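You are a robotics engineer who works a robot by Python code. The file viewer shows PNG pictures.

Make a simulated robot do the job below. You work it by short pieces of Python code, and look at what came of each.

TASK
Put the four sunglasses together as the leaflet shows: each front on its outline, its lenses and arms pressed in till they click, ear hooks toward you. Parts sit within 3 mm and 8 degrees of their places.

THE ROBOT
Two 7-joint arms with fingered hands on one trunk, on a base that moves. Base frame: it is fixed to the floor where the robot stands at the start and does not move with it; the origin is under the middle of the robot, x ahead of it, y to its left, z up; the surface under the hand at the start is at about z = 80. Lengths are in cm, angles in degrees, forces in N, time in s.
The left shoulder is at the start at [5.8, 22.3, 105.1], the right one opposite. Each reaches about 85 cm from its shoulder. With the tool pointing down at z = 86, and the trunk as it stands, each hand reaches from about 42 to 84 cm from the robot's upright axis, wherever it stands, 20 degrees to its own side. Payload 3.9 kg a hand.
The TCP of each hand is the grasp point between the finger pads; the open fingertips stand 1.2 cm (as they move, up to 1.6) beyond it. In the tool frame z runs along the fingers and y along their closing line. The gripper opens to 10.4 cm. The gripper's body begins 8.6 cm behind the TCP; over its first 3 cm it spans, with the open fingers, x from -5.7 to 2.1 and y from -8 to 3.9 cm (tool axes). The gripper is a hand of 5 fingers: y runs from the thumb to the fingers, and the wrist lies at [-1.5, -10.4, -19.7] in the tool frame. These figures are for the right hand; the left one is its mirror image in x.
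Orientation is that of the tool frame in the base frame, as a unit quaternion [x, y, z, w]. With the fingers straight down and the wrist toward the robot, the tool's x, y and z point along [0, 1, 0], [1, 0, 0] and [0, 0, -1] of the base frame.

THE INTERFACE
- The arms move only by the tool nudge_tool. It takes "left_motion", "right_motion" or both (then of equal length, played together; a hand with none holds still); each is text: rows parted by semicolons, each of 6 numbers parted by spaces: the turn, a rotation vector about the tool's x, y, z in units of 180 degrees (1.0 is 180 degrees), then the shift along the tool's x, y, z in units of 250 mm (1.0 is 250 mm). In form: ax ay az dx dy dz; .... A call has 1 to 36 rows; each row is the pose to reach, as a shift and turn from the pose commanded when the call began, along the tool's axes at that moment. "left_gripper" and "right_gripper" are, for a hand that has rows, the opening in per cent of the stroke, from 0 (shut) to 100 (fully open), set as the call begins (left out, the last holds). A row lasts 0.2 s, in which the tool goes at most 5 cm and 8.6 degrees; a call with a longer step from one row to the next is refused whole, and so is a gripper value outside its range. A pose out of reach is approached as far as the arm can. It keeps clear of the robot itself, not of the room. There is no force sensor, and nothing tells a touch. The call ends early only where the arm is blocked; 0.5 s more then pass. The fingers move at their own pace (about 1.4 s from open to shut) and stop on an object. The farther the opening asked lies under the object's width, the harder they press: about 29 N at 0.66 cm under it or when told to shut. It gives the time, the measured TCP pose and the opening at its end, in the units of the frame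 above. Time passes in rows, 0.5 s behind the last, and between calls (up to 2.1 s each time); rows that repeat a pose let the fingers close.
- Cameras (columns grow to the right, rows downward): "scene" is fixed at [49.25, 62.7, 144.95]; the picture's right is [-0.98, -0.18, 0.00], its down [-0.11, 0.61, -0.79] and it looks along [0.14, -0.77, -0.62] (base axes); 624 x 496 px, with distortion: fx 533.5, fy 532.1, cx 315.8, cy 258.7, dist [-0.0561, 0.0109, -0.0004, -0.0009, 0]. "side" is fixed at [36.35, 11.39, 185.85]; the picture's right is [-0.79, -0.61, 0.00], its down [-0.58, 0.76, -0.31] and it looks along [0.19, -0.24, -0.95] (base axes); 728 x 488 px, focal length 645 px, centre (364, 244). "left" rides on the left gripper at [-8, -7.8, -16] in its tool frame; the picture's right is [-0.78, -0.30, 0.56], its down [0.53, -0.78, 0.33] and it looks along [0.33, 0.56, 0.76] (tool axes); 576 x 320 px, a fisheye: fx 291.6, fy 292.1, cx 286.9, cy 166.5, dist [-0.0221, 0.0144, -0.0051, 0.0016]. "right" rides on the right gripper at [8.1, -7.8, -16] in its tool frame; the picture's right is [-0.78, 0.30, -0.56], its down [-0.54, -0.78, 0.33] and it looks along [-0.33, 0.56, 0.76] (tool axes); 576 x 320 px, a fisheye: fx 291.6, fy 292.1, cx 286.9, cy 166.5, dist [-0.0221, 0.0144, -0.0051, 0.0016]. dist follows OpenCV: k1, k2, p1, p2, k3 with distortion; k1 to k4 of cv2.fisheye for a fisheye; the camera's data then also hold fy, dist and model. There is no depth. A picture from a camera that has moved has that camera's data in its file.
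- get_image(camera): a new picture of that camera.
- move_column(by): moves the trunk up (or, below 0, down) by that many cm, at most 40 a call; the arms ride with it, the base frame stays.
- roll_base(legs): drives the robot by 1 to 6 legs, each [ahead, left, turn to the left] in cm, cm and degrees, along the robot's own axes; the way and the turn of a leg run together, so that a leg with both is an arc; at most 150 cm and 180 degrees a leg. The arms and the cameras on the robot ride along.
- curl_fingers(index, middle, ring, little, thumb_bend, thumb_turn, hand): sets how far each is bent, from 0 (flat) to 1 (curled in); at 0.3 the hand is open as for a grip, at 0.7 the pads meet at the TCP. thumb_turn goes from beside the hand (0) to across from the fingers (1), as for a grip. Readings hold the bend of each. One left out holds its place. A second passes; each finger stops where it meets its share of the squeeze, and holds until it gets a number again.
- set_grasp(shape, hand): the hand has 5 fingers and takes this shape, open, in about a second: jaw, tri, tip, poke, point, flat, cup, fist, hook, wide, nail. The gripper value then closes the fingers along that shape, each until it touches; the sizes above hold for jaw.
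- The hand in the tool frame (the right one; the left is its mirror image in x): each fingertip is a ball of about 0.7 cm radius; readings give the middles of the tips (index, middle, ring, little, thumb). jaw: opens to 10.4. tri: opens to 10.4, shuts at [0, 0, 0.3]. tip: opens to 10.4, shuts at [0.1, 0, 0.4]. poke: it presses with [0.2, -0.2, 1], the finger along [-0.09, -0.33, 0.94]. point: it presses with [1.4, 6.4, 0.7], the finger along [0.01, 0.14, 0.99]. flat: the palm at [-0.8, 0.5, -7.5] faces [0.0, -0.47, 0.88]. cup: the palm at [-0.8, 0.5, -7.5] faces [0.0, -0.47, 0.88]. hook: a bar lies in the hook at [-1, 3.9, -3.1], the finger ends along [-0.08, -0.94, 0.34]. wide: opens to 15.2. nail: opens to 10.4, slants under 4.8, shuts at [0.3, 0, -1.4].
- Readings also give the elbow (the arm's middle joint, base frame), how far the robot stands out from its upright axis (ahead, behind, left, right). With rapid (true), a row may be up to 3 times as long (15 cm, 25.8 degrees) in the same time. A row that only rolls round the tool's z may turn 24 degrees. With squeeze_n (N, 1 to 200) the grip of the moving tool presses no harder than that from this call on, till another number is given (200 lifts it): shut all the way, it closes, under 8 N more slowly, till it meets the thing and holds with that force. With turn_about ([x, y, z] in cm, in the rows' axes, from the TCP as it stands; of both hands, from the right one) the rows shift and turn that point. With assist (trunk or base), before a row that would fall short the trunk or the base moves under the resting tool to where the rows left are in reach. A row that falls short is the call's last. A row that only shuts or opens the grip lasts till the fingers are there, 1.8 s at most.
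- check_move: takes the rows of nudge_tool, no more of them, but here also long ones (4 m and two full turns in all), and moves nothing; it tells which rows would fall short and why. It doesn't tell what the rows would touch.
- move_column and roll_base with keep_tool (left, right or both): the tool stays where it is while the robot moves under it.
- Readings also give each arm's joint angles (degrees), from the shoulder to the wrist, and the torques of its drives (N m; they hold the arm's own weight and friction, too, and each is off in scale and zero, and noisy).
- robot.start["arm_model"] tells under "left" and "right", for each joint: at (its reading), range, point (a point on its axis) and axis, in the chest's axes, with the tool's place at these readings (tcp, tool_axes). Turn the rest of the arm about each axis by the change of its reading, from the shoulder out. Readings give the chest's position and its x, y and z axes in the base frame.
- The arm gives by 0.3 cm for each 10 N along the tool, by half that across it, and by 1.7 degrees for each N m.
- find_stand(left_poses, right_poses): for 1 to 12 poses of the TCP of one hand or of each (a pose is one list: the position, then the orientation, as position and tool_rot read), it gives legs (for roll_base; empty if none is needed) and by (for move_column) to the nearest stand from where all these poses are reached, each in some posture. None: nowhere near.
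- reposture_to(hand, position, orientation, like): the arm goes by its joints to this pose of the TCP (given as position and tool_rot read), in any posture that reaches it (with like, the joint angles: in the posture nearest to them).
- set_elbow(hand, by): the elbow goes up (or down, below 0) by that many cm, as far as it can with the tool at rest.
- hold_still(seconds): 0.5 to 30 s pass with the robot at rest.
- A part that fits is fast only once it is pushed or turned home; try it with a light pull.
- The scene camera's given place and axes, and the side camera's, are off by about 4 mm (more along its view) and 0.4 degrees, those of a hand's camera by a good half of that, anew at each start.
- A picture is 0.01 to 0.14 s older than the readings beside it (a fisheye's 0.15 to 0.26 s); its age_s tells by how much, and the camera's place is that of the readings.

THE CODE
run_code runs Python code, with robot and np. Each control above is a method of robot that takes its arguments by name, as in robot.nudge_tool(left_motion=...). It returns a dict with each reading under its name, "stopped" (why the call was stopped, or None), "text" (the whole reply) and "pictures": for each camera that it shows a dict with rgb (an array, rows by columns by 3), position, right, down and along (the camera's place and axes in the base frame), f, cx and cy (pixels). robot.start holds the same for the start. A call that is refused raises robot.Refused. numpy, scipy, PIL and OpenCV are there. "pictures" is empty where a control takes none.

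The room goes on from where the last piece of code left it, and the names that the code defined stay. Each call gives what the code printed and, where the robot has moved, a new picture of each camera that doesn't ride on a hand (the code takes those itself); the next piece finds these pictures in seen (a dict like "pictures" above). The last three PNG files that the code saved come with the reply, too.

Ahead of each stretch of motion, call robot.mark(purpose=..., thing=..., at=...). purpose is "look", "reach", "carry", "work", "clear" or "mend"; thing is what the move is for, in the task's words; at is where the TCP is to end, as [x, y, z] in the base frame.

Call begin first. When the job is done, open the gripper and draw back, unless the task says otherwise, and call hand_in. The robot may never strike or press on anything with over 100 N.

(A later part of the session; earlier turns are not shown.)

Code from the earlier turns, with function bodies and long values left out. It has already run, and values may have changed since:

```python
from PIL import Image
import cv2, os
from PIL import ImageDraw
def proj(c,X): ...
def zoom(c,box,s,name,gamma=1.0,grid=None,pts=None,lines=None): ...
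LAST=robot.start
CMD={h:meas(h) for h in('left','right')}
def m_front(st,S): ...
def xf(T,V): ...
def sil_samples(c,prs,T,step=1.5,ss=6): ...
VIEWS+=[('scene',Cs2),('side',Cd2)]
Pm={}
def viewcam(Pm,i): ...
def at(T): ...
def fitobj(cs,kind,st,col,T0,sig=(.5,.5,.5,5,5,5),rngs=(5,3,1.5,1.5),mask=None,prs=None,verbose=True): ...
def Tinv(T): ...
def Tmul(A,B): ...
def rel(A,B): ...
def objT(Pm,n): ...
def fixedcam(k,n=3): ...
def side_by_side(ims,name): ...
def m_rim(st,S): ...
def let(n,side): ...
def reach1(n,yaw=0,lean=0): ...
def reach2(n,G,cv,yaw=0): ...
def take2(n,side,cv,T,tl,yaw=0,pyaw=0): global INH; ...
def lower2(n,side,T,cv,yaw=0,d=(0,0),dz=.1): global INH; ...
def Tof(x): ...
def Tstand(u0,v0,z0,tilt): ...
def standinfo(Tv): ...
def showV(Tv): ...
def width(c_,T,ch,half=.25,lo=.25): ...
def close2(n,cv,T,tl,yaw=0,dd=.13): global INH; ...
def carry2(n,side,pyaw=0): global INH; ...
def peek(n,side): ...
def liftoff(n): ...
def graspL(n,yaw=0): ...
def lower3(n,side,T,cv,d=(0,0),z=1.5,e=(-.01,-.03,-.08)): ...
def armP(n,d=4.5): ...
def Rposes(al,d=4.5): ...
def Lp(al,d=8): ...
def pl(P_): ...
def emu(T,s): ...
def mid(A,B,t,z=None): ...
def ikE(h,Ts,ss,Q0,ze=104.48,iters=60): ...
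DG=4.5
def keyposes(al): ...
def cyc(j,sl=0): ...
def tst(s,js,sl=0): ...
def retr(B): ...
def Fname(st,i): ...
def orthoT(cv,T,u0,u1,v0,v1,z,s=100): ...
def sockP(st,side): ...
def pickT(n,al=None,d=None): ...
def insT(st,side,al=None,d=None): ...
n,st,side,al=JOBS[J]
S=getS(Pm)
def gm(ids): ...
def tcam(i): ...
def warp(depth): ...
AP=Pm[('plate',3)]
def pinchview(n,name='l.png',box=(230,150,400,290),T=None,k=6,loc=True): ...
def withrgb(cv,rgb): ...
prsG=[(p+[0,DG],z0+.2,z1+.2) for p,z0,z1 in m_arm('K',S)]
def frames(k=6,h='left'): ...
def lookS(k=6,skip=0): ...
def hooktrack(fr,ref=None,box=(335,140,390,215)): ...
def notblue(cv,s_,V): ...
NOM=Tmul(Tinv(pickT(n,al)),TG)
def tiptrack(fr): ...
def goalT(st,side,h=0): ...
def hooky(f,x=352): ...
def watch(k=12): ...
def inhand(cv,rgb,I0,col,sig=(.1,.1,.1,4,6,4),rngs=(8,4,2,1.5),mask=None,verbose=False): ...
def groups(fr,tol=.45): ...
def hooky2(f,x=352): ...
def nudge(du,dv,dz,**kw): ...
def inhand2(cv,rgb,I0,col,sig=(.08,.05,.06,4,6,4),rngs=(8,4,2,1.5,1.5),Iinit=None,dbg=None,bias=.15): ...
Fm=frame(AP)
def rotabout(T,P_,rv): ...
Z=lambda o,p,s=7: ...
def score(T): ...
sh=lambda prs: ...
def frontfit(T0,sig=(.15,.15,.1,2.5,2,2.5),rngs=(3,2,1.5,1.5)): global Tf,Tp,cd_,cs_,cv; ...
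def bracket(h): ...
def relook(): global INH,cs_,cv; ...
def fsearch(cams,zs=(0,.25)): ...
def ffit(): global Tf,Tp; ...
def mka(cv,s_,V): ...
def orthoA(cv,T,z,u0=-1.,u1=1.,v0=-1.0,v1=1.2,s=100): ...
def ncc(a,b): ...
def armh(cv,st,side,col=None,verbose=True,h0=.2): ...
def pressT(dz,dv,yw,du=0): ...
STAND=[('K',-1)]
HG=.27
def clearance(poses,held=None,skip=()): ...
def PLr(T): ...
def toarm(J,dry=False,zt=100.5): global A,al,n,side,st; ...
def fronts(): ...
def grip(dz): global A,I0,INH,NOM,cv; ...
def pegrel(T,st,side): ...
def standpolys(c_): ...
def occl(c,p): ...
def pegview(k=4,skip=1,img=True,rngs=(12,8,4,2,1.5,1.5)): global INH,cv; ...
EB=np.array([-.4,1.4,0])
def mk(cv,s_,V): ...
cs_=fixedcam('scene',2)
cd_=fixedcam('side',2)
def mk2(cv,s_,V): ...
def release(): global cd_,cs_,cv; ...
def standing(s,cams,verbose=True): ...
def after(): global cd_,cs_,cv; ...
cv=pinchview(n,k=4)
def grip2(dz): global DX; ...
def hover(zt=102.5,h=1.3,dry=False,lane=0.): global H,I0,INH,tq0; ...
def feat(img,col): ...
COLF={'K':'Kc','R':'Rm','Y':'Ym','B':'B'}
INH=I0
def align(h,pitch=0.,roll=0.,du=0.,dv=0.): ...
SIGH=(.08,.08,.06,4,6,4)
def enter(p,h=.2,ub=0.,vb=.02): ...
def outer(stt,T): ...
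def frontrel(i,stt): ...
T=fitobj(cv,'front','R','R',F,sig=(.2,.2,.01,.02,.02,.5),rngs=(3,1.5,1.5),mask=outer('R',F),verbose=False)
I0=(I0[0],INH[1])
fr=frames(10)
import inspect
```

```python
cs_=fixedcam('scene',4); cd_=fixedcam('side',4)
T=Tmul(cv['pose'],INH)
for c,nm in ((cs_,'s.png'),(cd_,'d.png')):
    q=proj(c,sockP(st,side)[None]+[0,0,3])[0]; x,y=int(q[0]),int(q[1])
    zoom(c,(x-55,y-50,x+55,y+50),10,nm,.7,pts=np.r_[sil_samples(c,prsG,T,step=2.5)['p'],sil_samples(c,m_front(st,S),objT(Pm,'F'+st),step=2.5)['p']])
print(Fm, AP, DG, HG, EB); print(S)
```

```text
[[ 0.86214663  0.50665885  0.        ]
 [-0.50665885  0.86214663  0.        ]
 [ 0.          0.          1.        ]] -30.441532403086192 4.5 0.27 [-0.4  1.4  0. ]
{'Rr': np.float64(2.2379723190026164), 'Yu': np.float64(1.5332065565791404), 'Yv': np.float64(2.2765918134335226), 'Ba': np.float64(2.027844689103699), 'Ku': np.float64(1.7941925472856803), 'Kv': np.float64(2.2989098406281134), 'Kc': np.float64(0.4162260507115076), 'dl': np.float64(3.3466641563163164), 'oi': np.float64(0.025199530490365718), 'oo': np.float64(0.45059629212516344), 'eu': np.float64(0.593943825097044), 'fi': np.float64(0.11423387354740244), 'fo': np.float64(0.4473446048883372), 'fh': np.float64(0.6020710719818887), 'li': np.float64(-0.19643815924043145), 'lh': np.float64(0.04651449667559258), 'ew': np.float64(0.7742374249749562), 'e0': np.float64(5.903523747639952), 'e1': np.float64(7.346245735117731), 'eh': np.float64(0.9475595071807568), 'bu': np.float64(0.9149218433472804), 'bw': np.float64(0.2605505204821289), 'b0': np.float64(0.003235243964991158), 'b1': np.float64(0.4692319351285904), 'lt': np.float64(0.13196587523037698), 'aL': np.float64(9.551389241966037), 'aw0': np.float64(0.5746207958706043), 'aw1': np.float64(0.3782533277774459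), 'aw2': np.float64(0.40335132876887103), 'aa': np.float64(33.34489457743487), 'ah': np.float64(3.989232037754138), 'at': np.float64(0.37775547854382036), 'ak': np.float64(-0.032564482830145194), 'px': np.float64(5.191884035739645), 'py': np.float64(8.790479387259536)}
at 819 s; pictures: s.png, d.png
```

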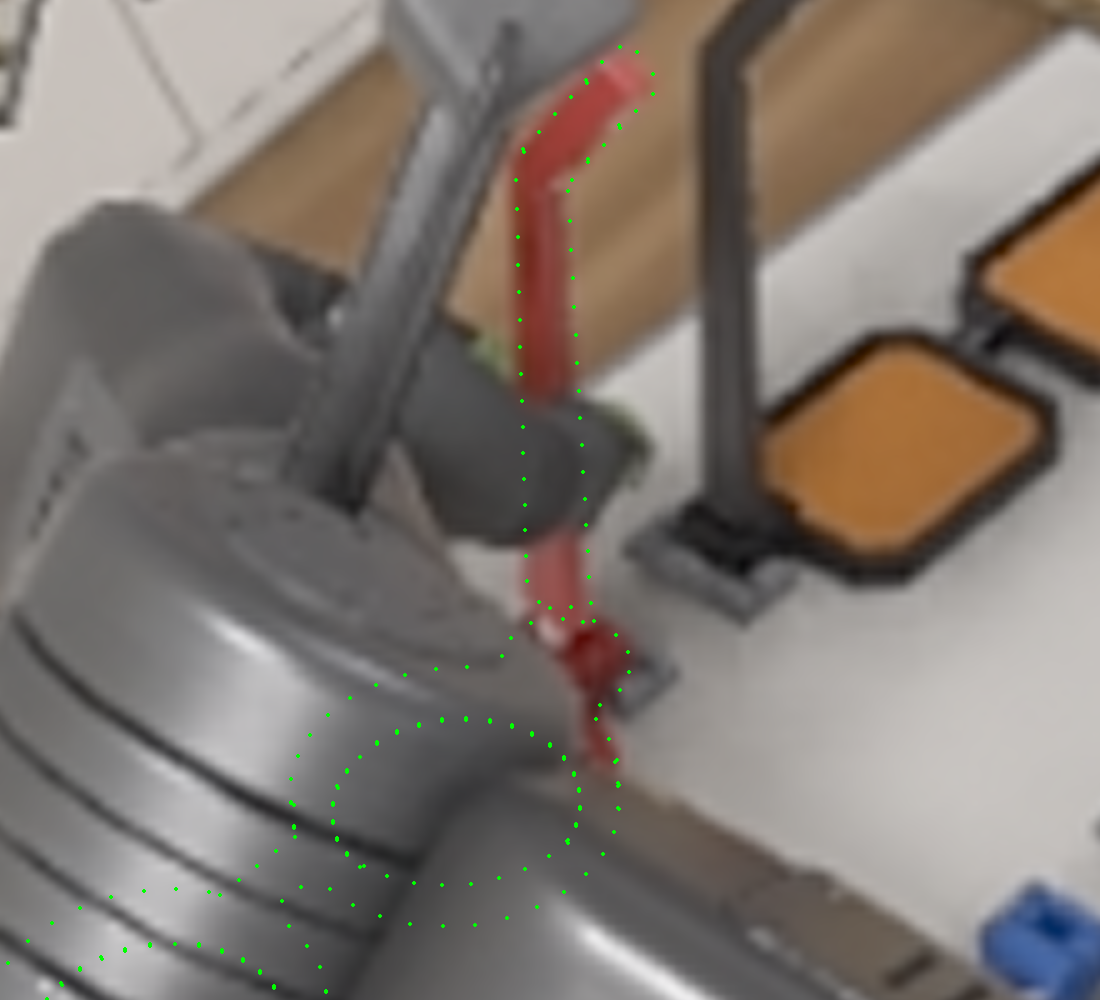

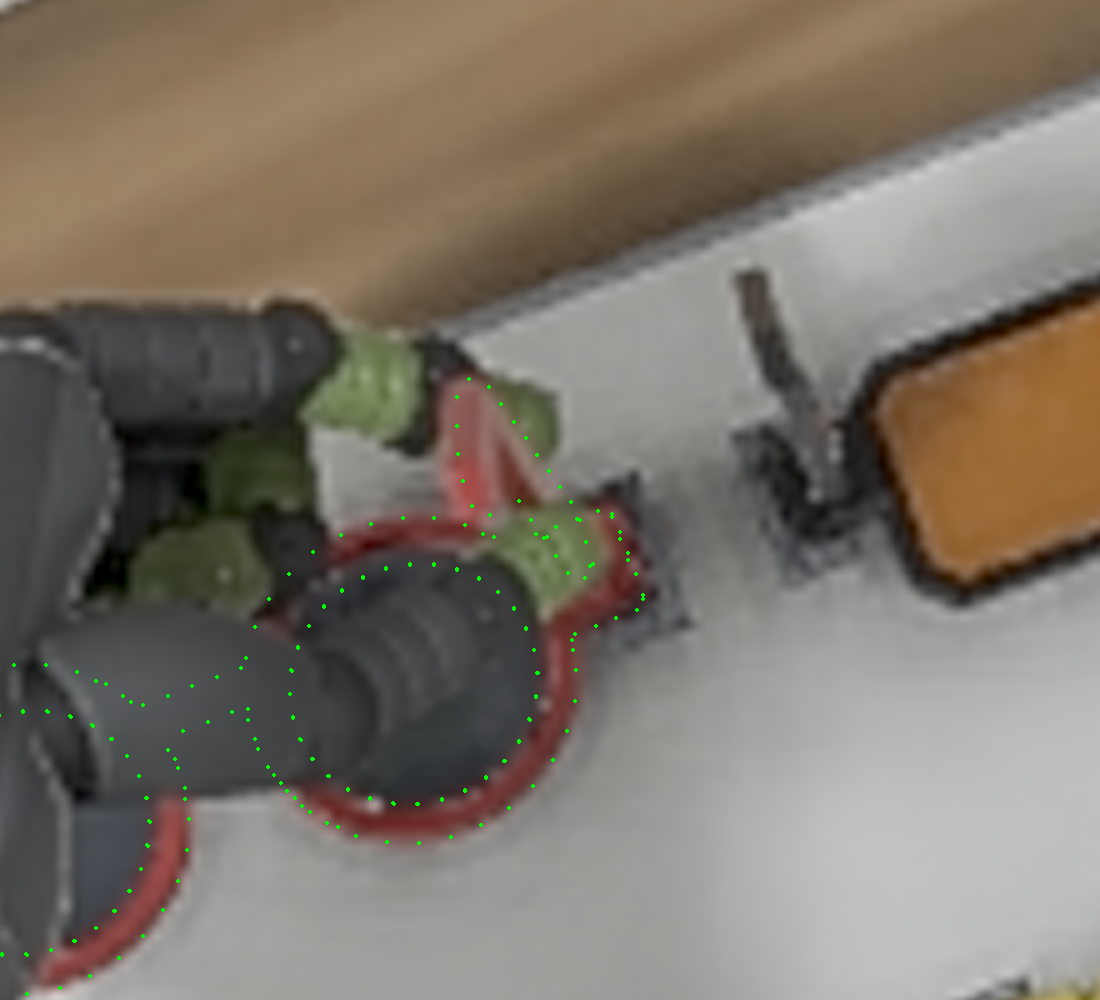

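```python
c2=dict(cv); c2.pop('discs',None); c2.pop('held',None)
for s_ in STAND:
    print('all'); Ta=standing(s_,[c2,cs_,cd_]); print('side+scene'); standing(s_,[cs_,cd_]); print('left+scene'); standing(s_,[c2,cs_])
ims=[]
for c in (cs_,cd_):
    q=proj(c,sockP('K',1)[None]+[0,0,5])[0]; x,y=int(q[0]),int(q[1])
    ims.append(zoom(c,(x-45,y-45,x+25,y+45),11,None,.7,pts=np.r_[sil_samples(c,prsG,T,step=2.5)['p'],sil_samples(c,prsG,standing(('K',1),[c2,cs_]),step=2.5)['p']]))
side_by_side(ims,'s.png')
for nm,cams in (('left',[c2]),('left+scene',[c2,cs_]),('left+side',[c2,cd_]),('all',[c2,cs_,cd_])):
    T2=fitobj(cams,'arm',st,COLF[st],T,sig=(.1,.1,.1,3,3,3),rngs=(3,2,1.5,1.5),prs=prsG,mask=lambda c_,s_,V:(V[s_['a'],1]<-1.5)|((c_['name']=='scene')&(V[s_['a'],1]>2.0)&(V[s_['a'],1]<4.0)),verbose=False)
    print(nm,pegrel(T2,st,side),rel(T2,goalT(st,side))[3:],rel(Tmul(Tinv(cv['pose']),T2),NOM))
```

```text
all
('K', -1) gap 0.25 shift [-0.02 -0.05] tilt [-0.76  0.11  0.1 ]
side+scene
('K', -1) gap 0.24 shift [-0.12  0.02] tilt [-0.16  0.79  1.04]
left+scene
('K', -1) gap 0.25 shift [-0.01 -0.1 ] tilt [-1.37  1.53 -0.08]
all
('K', 1) gap 0.29 shift [-0.05 -0.02] tilt [-0.61  1.42 -0.13]
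side+scene
('K', 1) gap 0.34 shift [-0.02 -0.  ] tilt [-0.21  2.13  0.04]
left+scene
('K', 1) gap 0.39 shift [-0.1   0.05] tilt [-0.99  1.7  -0.29]
('K', 1) gap 0.39 shift [-0.1   0.05] tilt [-0.99  1.7  -0.29]
('K', 1) gap 0.39 shift [-0.1   0.05] tilt [-0.99  1.7  -0.29]
left [0.11 0.03 0.82] [-0.93  2.91 -1.95] [-0.15 -0.27 -0.06  0.58  0.99 -3.14]
left+scene [0.01 0.18 0.78] [ 0.33  3.94 -1.  ] [-0.17 -0.24 -0.02  1.84  1.99 -2.16]
left+side [-0.01  0.16  0.81] [-0.37  2.56 -1.33] [-0.22 -0.27  0.01  1.13  0.63 -2.52]
all [-0.01  0.2   0.79] [-0.04  3.69 -1.31] [-0.22 -0.25  0.02  1.47  1.76 -2.48]
at 819 s; pictures: s.png
```

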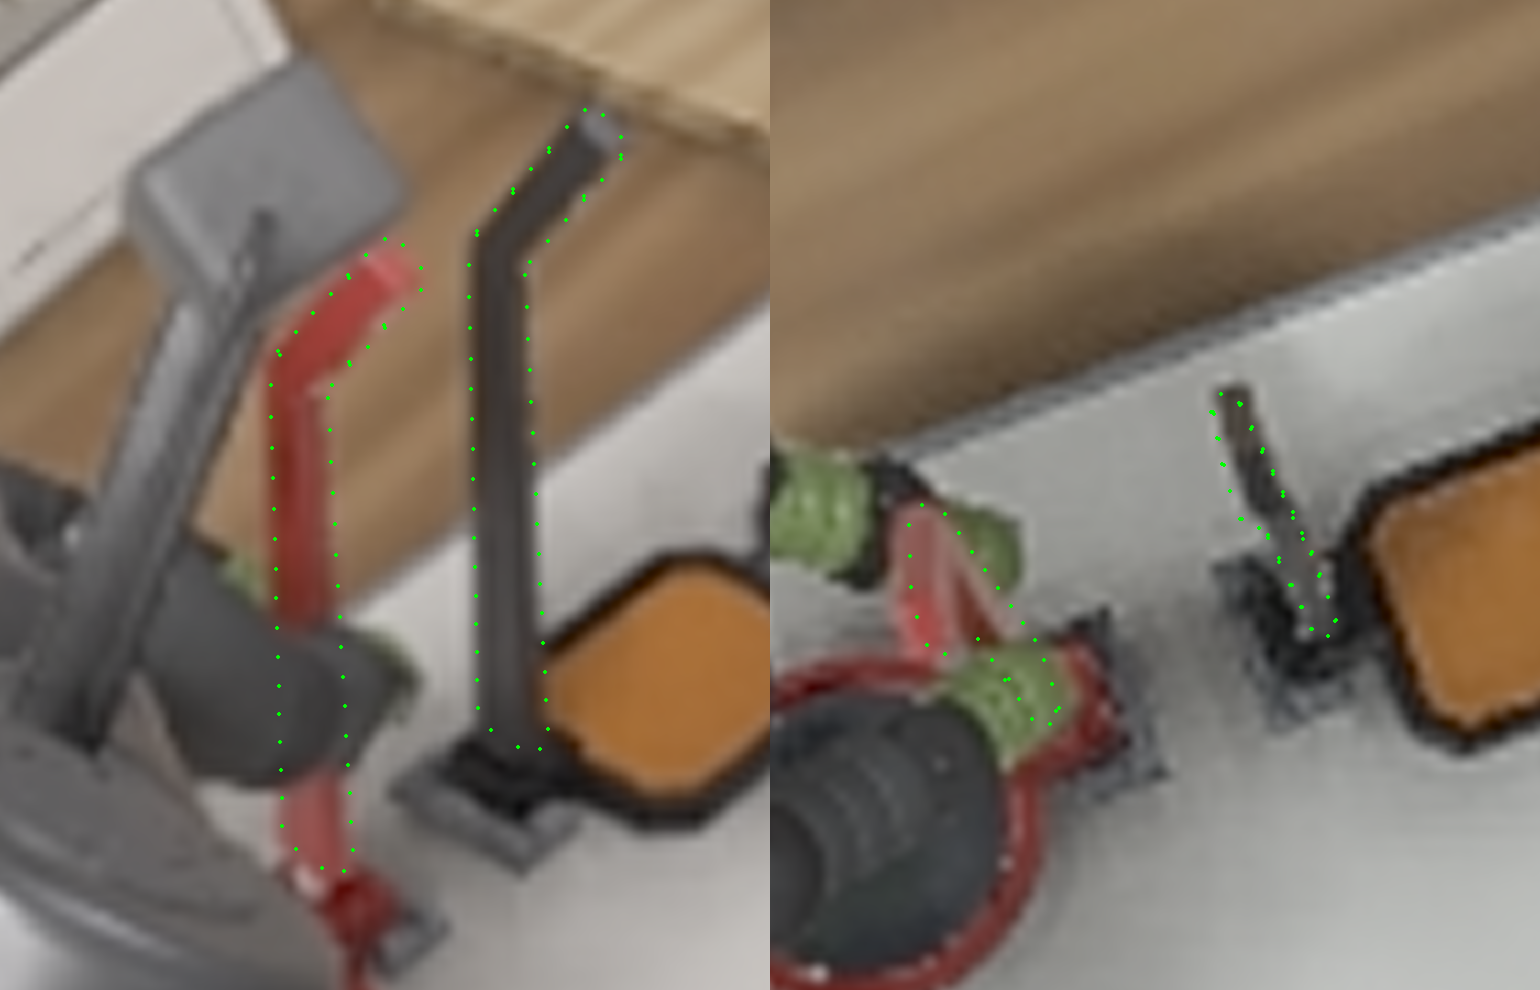

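```python
def uvz(X): F=objT(Pm,'F'+st); return np.round((X-sockP(st,side))@F[1],2)
pts=np.array([[0,DG+.45,0],[0,0,0],[0,DG-S['aL'],0]])
print(uvz(xf(T,pts))); print(uvz(xf(T2,pts)))
print('cams',[uvz(np.array(c['position'])) for c in (cv,cs_,cd_)])
ims=[]
for c in (cs_,cd_):
    q=proj(c,sockP('R',-1)[None]+[0,0,6.5])[0]; x,y=int(q[0]),int(q[1])
    ims.append(zoom(c,(x-20,y-36,x+25,y+36),15,None,.7,pts=np.r_[sil_samples(c,prsG,T2,step=2.5)['p']]))
side_by_side(ims,'s.png')
zoom(cv,(260,150,390,260),10,'l.png',.6,pts=sil_samples(cv,prsG,T2,step=2.5)['p'])
print(np.round(LAST['left_fingertips'],2) if 'left_fingertips' in LAST else list(LAST))
```

```text
[[ 0.11  0.02  0.36]
 [-0.05  0.12  5.31]
 [-0.22  0.22 10.36]]
[[-1.000e-02  2.000e-01  3.400e-01]
 [-1.300e-01  2.000e-01  5.290e+00]
 [-2.400e-01  2.100e-01  1.034e+01]]
cams [array([-8.12,  8.2 , 21.32]), array([-46.09,  45.52,  61.89]), array([-31.08,  -4.72, 102.67])]
[[-0.02  0.87  0.39]
 [ 0.8  -0.34 -5.67]
 [ 2.48 -0.54 -6.41]
 [ 3.69 -0.62 -6.96]
 [ 0.06 -1.17  0.32]]
at 819 s; pictures: s.png, l.png
```

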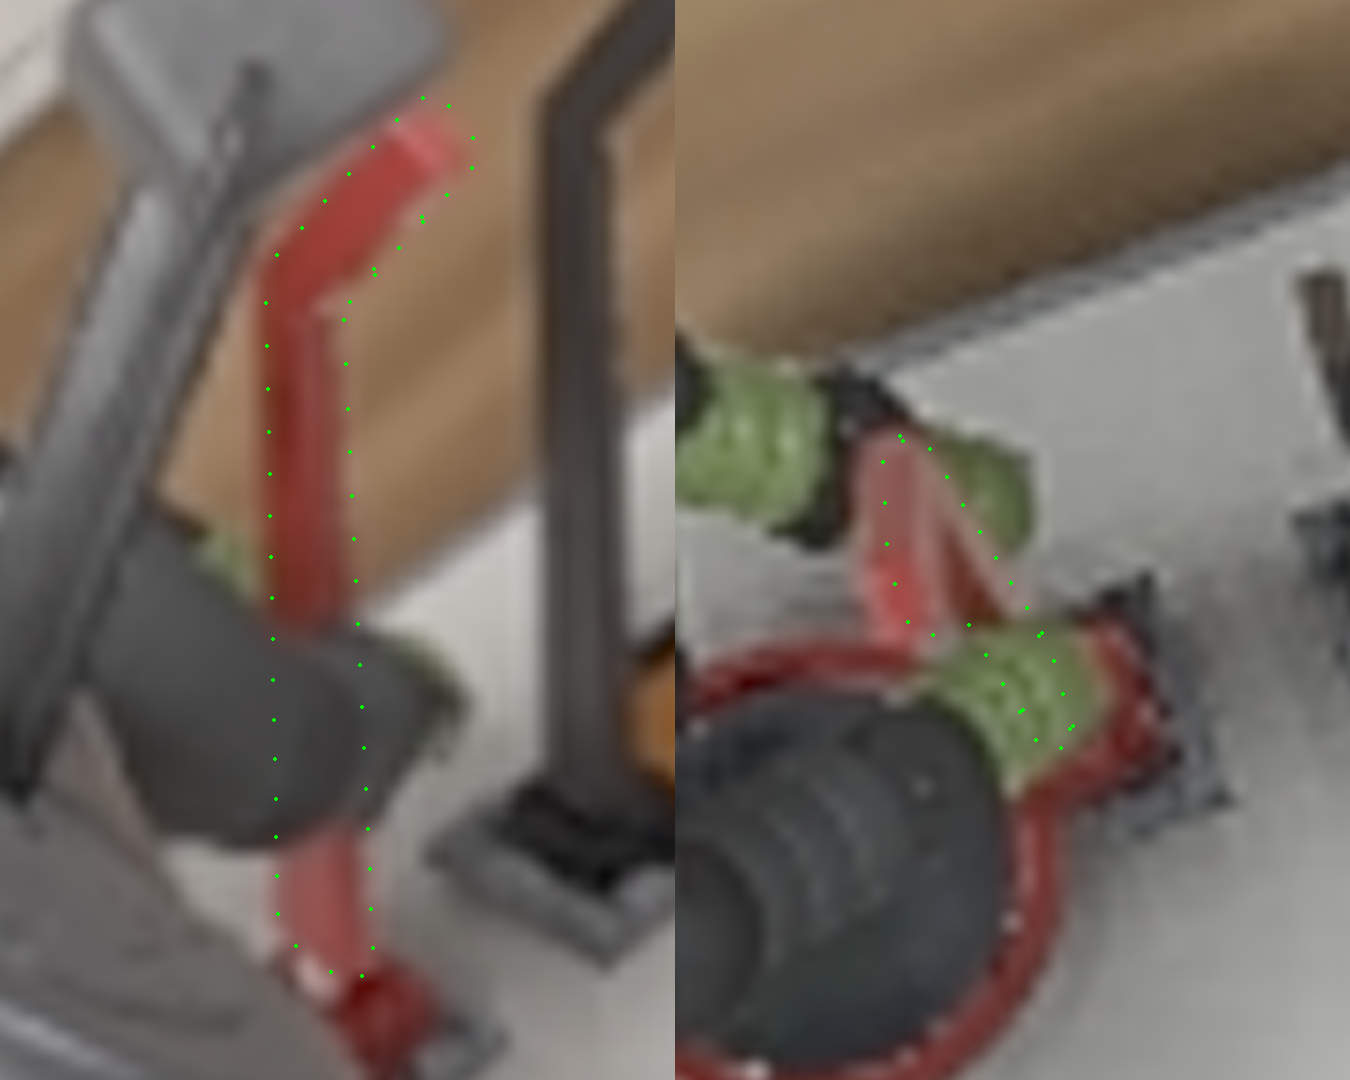

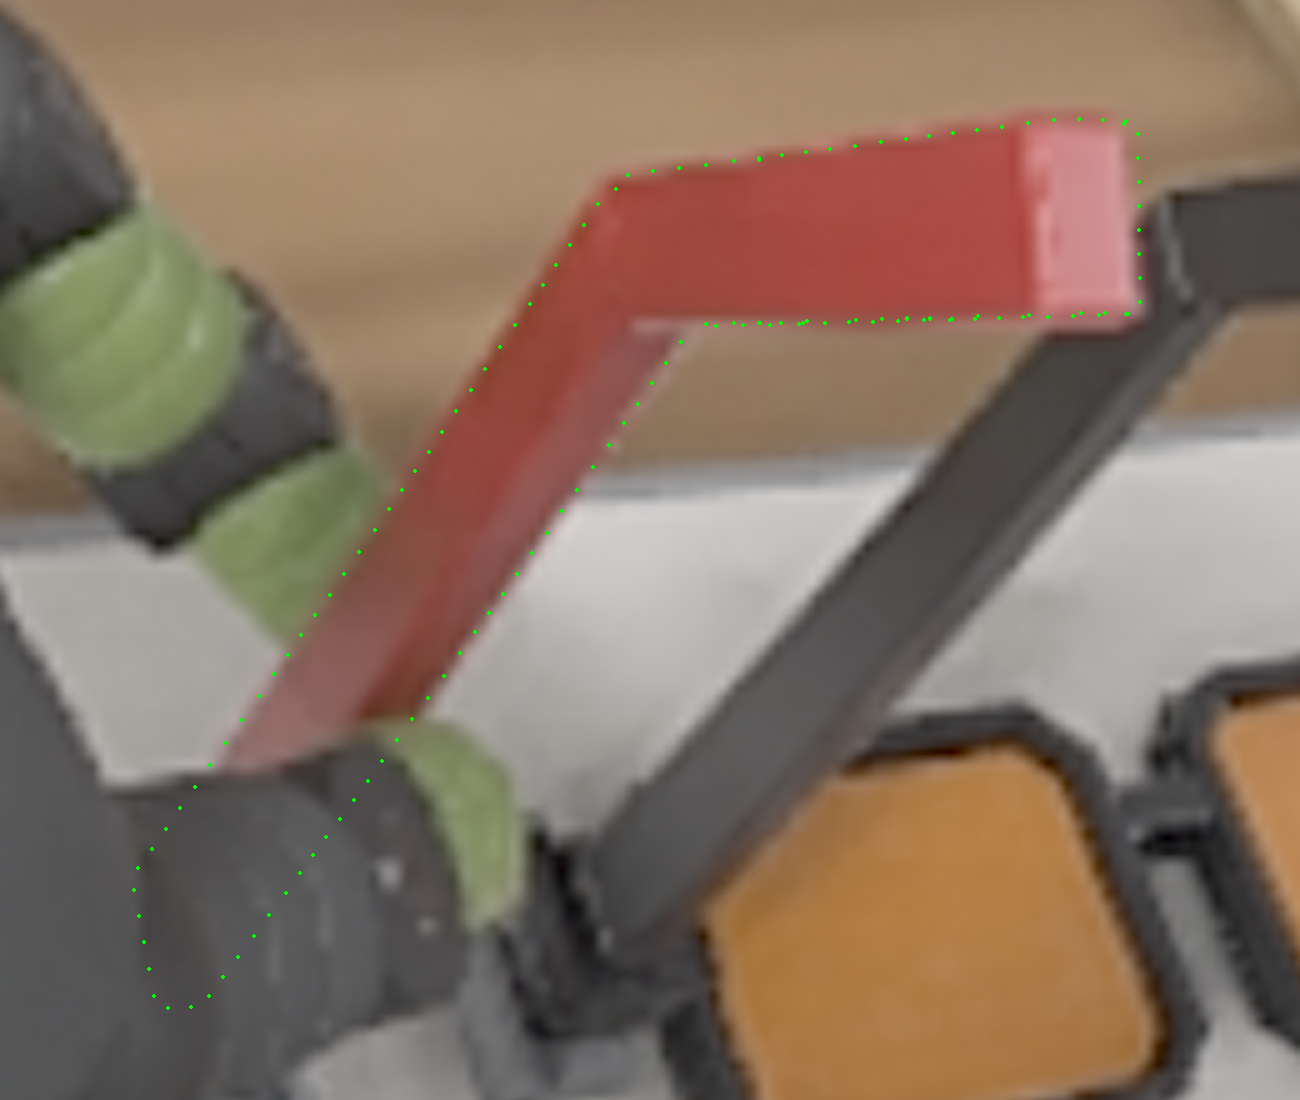

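```python
seq=[]
for k in range(4):
    l=frames(1)[0]; d=fixedcam('side',1); s=fixedcam('scene',1); seq.append((l,d,s)); print(hooky2(l))
l=frames(1)[0]; print(hooky2(l))
ims=[]
q=proj(cd_,sockP('R',-1)[None]+[0,0,6.5])[0]; x,y=int(q[0]),int(q[1])
for l,d,s in seq: ims.append(zoom(d,(x-15,y-18,x+15,y+14),12,None,.7,pts=np.r_[sil_samples(d,prsG,T,step=2.5)['p']]))
side_by_side(ims,'d.png')
ims=[]
q=proj(cs_,sockP('R',-1)[None]+[0,0,6.5])[0]; x,y=int(q[0]),int(q[1])
for l,d,s in seq: ims.append(zoom(s,(x-12,y-36,x+18,y+36),12,None,.7,pts=np.r_[sil_samples(s,prsG,T,step=2.5)['p']]))
side_by_side(ims,'s.png')
```

```text
171.82022471910113
171.80565590426733
171.76140649535523
171.72326674500587
171.45519572394275
at 828 s; pictures: d.png, s.png
```

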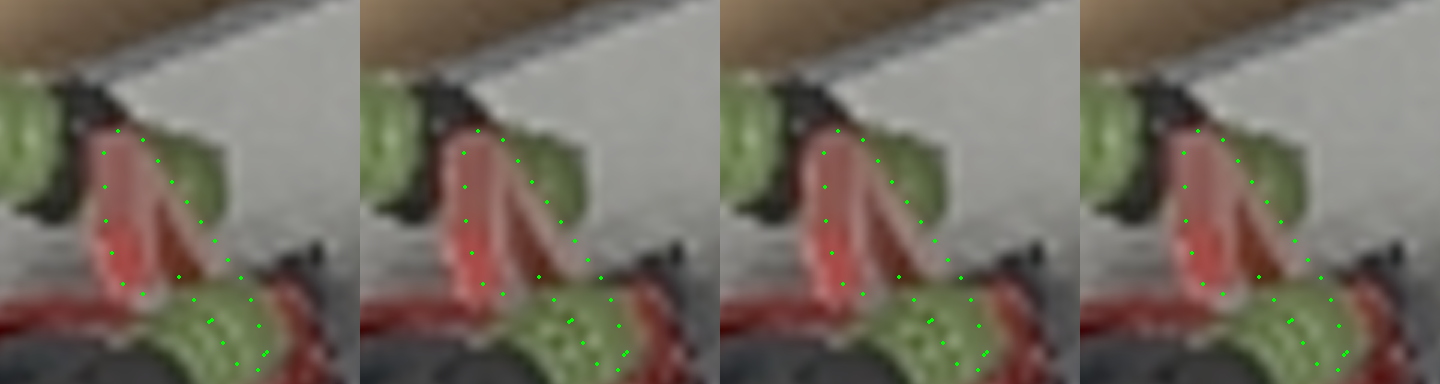

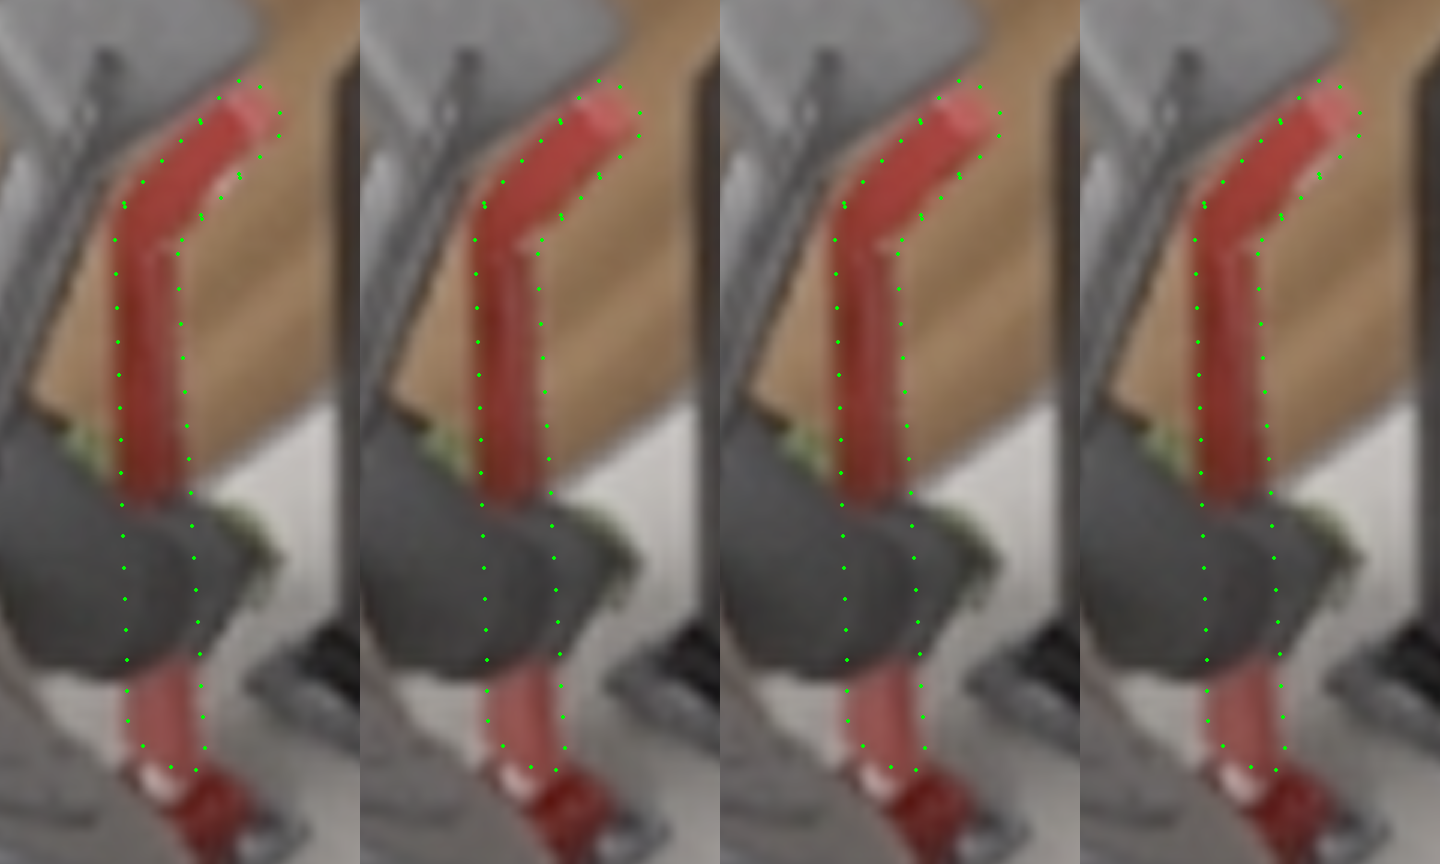

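```python
best=[]
for i,(nm,c) in enumerate(VIEWS):
    if nm not in('left','right') or ('v',i,0) not in Pm: continue
    try: c_=viewcam(Pm,i)
    except Exception as e: continue
    for a in ('a6','a5','a4','a2','a0'):
        Ta=objT(Pm,a); X=xf(Ta,np.array([[0,.3,-.2]]))
        d=np.linalg.norm(X[0]-c_['position']); 
        if (X[0]-c_['position'])@np.array(c_['along'])<.5*d: continue
        q=proj(c_,X)[0]
        if 20<q[0]<556 and 20<q[1]<300: best.append((round(d,1),i,a,np.round(q).tolist()))
best.sort(); print(best[:14])
def rect(c_,T_,xs,ys,z,s=120):
    X,Y=np.meshgrid(np.arange(xs[0],xs[1],1/s),np.arange(ys[1],ys[0],-1/s)); P=xf(T_,np.c_[X.ravel(),Y.ravel(),np.full(X.size,z)]); q=proj(c_,P).reshape(X.shape+(2,)).astype(np.float32)
    b=cv2.remap(np.asarray(c_['rgb'],np.float32),q[...,0],q[...,1],cv2.INTER_CUBIC); im=Image.fromarray((255*(np.clip(b,0,255)/255)**.7).astype(np.uint8)); d=ImageDraw.Draw(im)
    for x in np.arange(np.ceil(xs[0]*2)/2,xs[1],.5):
        for y in np.arange(np.ceil(ys[0]*2)/2,ys[1],.5):
            px,py=(x-xs[0])*s,(ys[1]-y)*s; d.ellipse([px-2,py-2,px+2,py+2],fill=(0,255,0) if (x or y) else (255,0,255))
    return im
side_by_side([rect(viewcam(Pm,i),objT(Pm,a),(-1.2,1.2),(-1.2,1.6),-.1) for d,i,a,q in best[:5]],'l.png')
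```

```text
[(np.float64(18.6), 76, 'a2', [27.0, 122.0]), (np.float64(18.7), 110, 'a4', [31.0, 121.0]), (np.float64(18.7), 111, 'a4', [29.0, 119.0]), (np.float64(18.9), 29, 'a6', [29.0, 120.0]), (np.float64(20.2), 106, 'a4', [32.0, 132.0]), (np.float64(20.3), 29, 'a5', [74.0, 71.0]), (np.float64(20.3), 73, 'a2', [31.0, 137.0]), (np.float64(20.5), 28, 'a6', [35.0, 127.0]), (np.float64(21.4), 30, 'a6', [39.0, 140.0]), (np.float64(21.9), 28, 'a5', [77.0, 81.0]), (np.float64(22.3), 76, 'a0', [115.0, 34.0]), (np.float64(22.5), 111, 'a2', [118.0, 33.0]), (np.float64(22.6), 29, 'a4', [117.0, 33.0]), (np.float64(22.6), 110, 'a2', [119.0, 36.0])]
at 828 s; pictures: l.png
```

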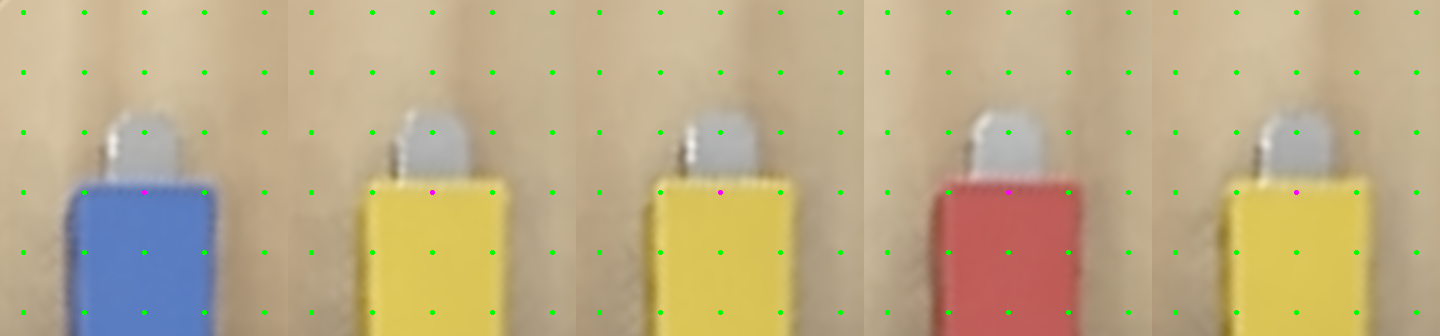

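```python
p=pegview(img=False)
enter(p,h=.25,ub=0.,vb=.03)
p=pegview()
```

```text
Traceback (most recent call last):
  File "code22", line 33, in localize
    B=mkblocks([i],rng)
  File "code42", line 12, in mkblocks
    return [(d,f,w*(.5 if any(isinstance(k,tuple) and k[0]=='bias' and k[2]=='Y' for k in d) else 1)) for d,f,w in _mk(views,rng)]
                                                                                                                   ~~~^^^^^^^^^^^
  File "code31", line 20, in mkblocks
    kind,st,col=info(n); s_=sil_samples(c,MOD[kind](st,S),objT(Pm,n))
                                          ~~~~~~~~~^^^^^^
  File "code15", line 43, in m_front
    out.append((rect(S['eu']-S['ew'],S['eu']+S['ew'],s_*S['e0'],s_*S['e1']),0,S['eh']))
                ~~~~^^^^^^^^^^^^^^^^^^^^^^^^^^^^^^^^^^^^^^^^^^^^^^^^^^^^^^^
TypeError: rect() missing 1 required positional argument: 'z'
at 832 s; pictures: none, as the robot has not moved
```

```python
rectify_=rect
import linecache,gc
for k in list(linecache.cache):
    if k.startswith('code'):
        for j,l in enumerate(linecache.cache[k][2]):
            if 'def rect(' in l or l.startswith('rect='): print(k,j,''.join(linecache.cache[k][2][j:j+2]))
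print([o.__code__.co_filename for o in gc.get_objects() if type(o).__name__=='function' and o.__name__=='rect'])
print(len(VIEWS), [k for k in Pm if isinstance(k,tuple) and k[0]=='v' and k[1]>=180])
```

```text
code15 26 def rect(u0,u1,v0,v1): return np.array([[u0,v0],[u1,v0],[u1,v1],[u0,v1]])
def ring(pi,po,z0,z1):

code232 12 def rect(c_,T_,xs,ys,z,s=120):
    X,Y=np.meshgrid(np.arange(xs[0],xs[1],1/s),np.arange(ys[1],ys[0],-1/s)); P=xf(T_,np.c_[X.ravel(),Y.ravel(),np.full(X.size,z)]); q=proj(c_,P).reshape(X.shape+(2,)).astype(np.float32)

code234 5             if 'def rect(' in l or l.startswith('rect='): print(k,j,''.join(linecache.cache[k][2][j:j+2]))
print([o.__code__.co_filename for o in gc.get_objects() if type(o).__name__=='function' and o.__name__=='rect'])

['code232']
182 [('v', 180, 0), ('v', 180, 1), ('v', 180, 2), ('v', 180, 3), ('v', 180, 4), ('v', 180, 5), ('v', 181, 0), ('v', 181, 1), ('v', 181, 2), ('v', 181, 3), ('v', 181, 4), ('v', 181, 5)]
at 832 s; pictures: none, as the robot has not moved
```

```python
def rect(u0,u1,v0,v1): return np.array([[u0,v0],[u1,v0],[u1,v1],[u0,v1]])
p=pegview(img=False)
enter(p,h=.25,ub=0.,vb=.03)
p=pegview()
```

```text
n 560 mad 0.325 step 0.001
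view 182 [-0.07 -0.02 -0.05  0.03  0.01 -0.08] true-cmd [-0.01 -0.14 -0.18  0.06  0.07 -0.27]
hook [170.3, 170.2, 170.3, 170.3] inh [-0.13 -0.24 -0.07  0.13  1.25 -2.38] PEG u,v / shoulder z [ 0.06 -0.    0.8 ] tilt [-1.36  3.19 -1.18] F [-0. -0. -0.]
hook 170.3 169.9 0
left t 839.9 pos [66.06  0.33 87.79] meas-cmd [-0.18 -0.04  0.11] [-0.29 -0.17 -0.27] w 0.43 q [149.8, 122.9, -116.2, 85.3, 114.6, -70.3, 7.2]
n 532 mad 0.32 step 0.0
view 183 [ 0.03 -0.03 -0.01  0.08  0.01 -0.05] true-cmd [-0.08 -0.08  0.15 -0.21 -0.15 -0.31]
hook [176.7, 176.7, 177.0, 177.1] inh [-0.25 -0.24 -0.06  1.29 -4.32 -3.89] PEG u,v / shoulder z [-0.04  0.16  0.6 ] tilt [-0.3  -2.35 -2.96] F [ 0.9 -1.1  4.7]
at 843 s; pictures: scene, side, l.png
```

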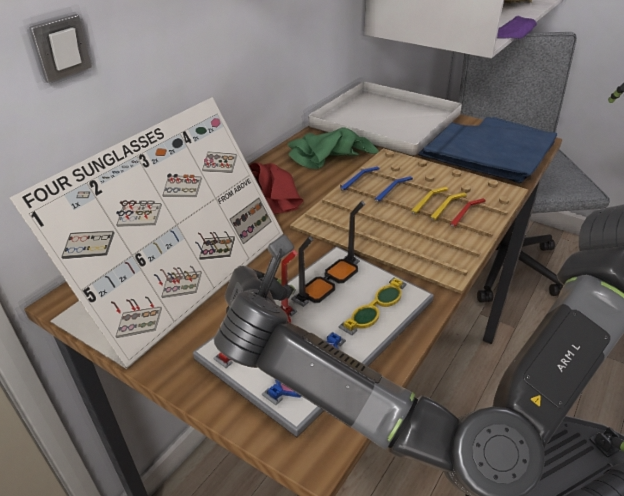

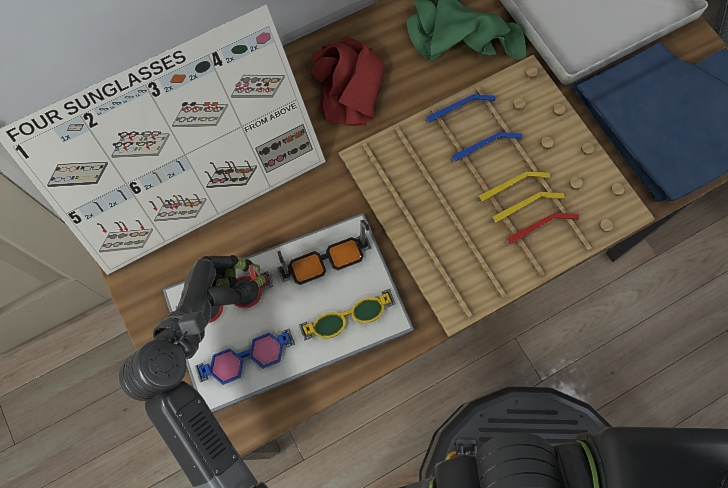

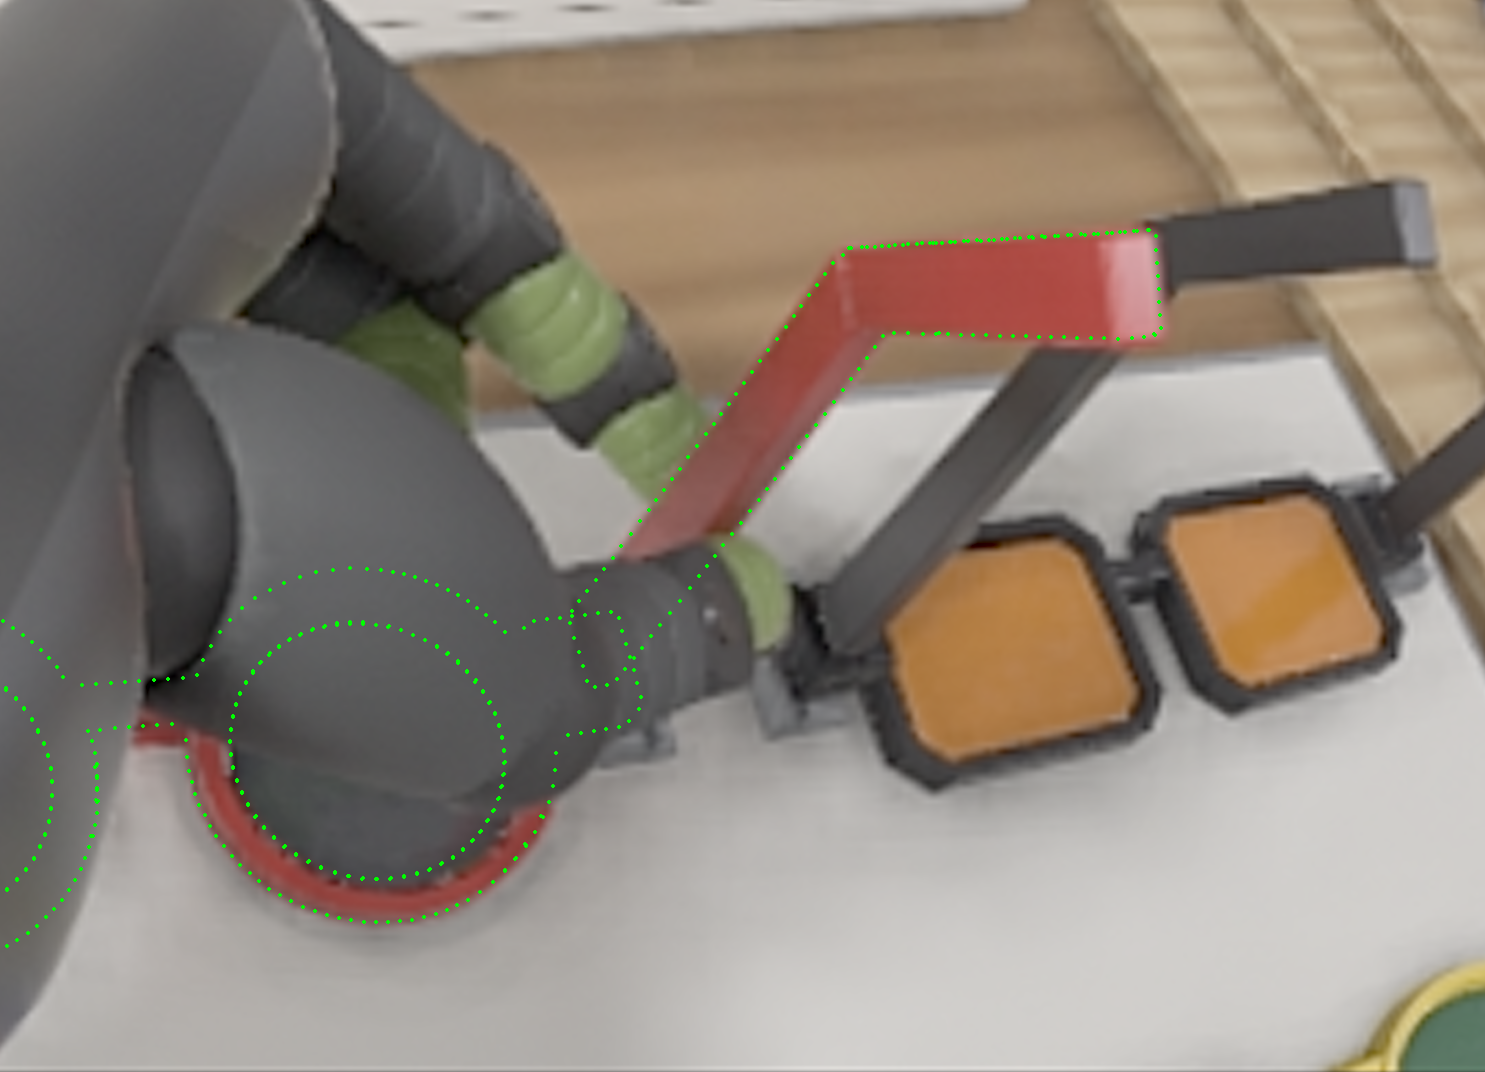

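```python
def tri(nm='s.png'):
    global cs_,cd_
    cs_=fixedcam('scene',3); cd_=fixedcam('side',3); T=Tmul(cv['pose'],INH); ims=[]
    for c,(a,b) in ((cs_,(20,36)),(cd_,(25,36))):
        q=proj(c,sockP(st,side)[None]+[0,0,6.0])[0]; x,y=int(q[0]),int(q[1])
        ims.append(zoom(c,(x-a,y-b,x+a+5,y+b),14,None,.7,pts=np.r_[sil_samples(c,prsG,T,step=2.5)['p'],sil_samples(c,m_front(st,S),objT(Pm,'F'+st),step=2.5)['p']]))
    side_by_side(ims,nm)
tri()
q=proj(cs_,sockP(st,1)[None])[0]; x,y=int(q[0]),int(q[1])
zoom(cs_,(x-25,y-25,x+25,y+25),14,'d.png',.7,pts=sil_samples(cs_,m_front(st,S),objT(Pm,'F'+st),step=2.5)['p'])
p=pegview(img=False); print(frontrel(len(VIEWS)-1,st)); print(np.round(LAST['left_fingertips'],2)[[0,4]])
```

```text
n 539 mad 0.341 step 0.001
view 184 [ 0.02 -0.02  0.    0.06  0.02 -0.07] true-cmd [-0.09 -0.08  0.18 -0.23 -0.14 -0.33]
hook [175.7, 175.7, 175.7, 175.7] inh [-0.2  -0.27 -0.05  0.52 -3.16 -3.87] PEG u,v / shoulder z [-0.01  0.09  0.66] tilt [-1.1  -1.18 -2.94] F [ 0.9 -1.1  4.7]
[-0.01  0.01 -0.  ]
[[-0.13  0.64  0.52]
 [-0.1  -1.27  0.32]]
at 852 s; pictures: s.png, d.png
```

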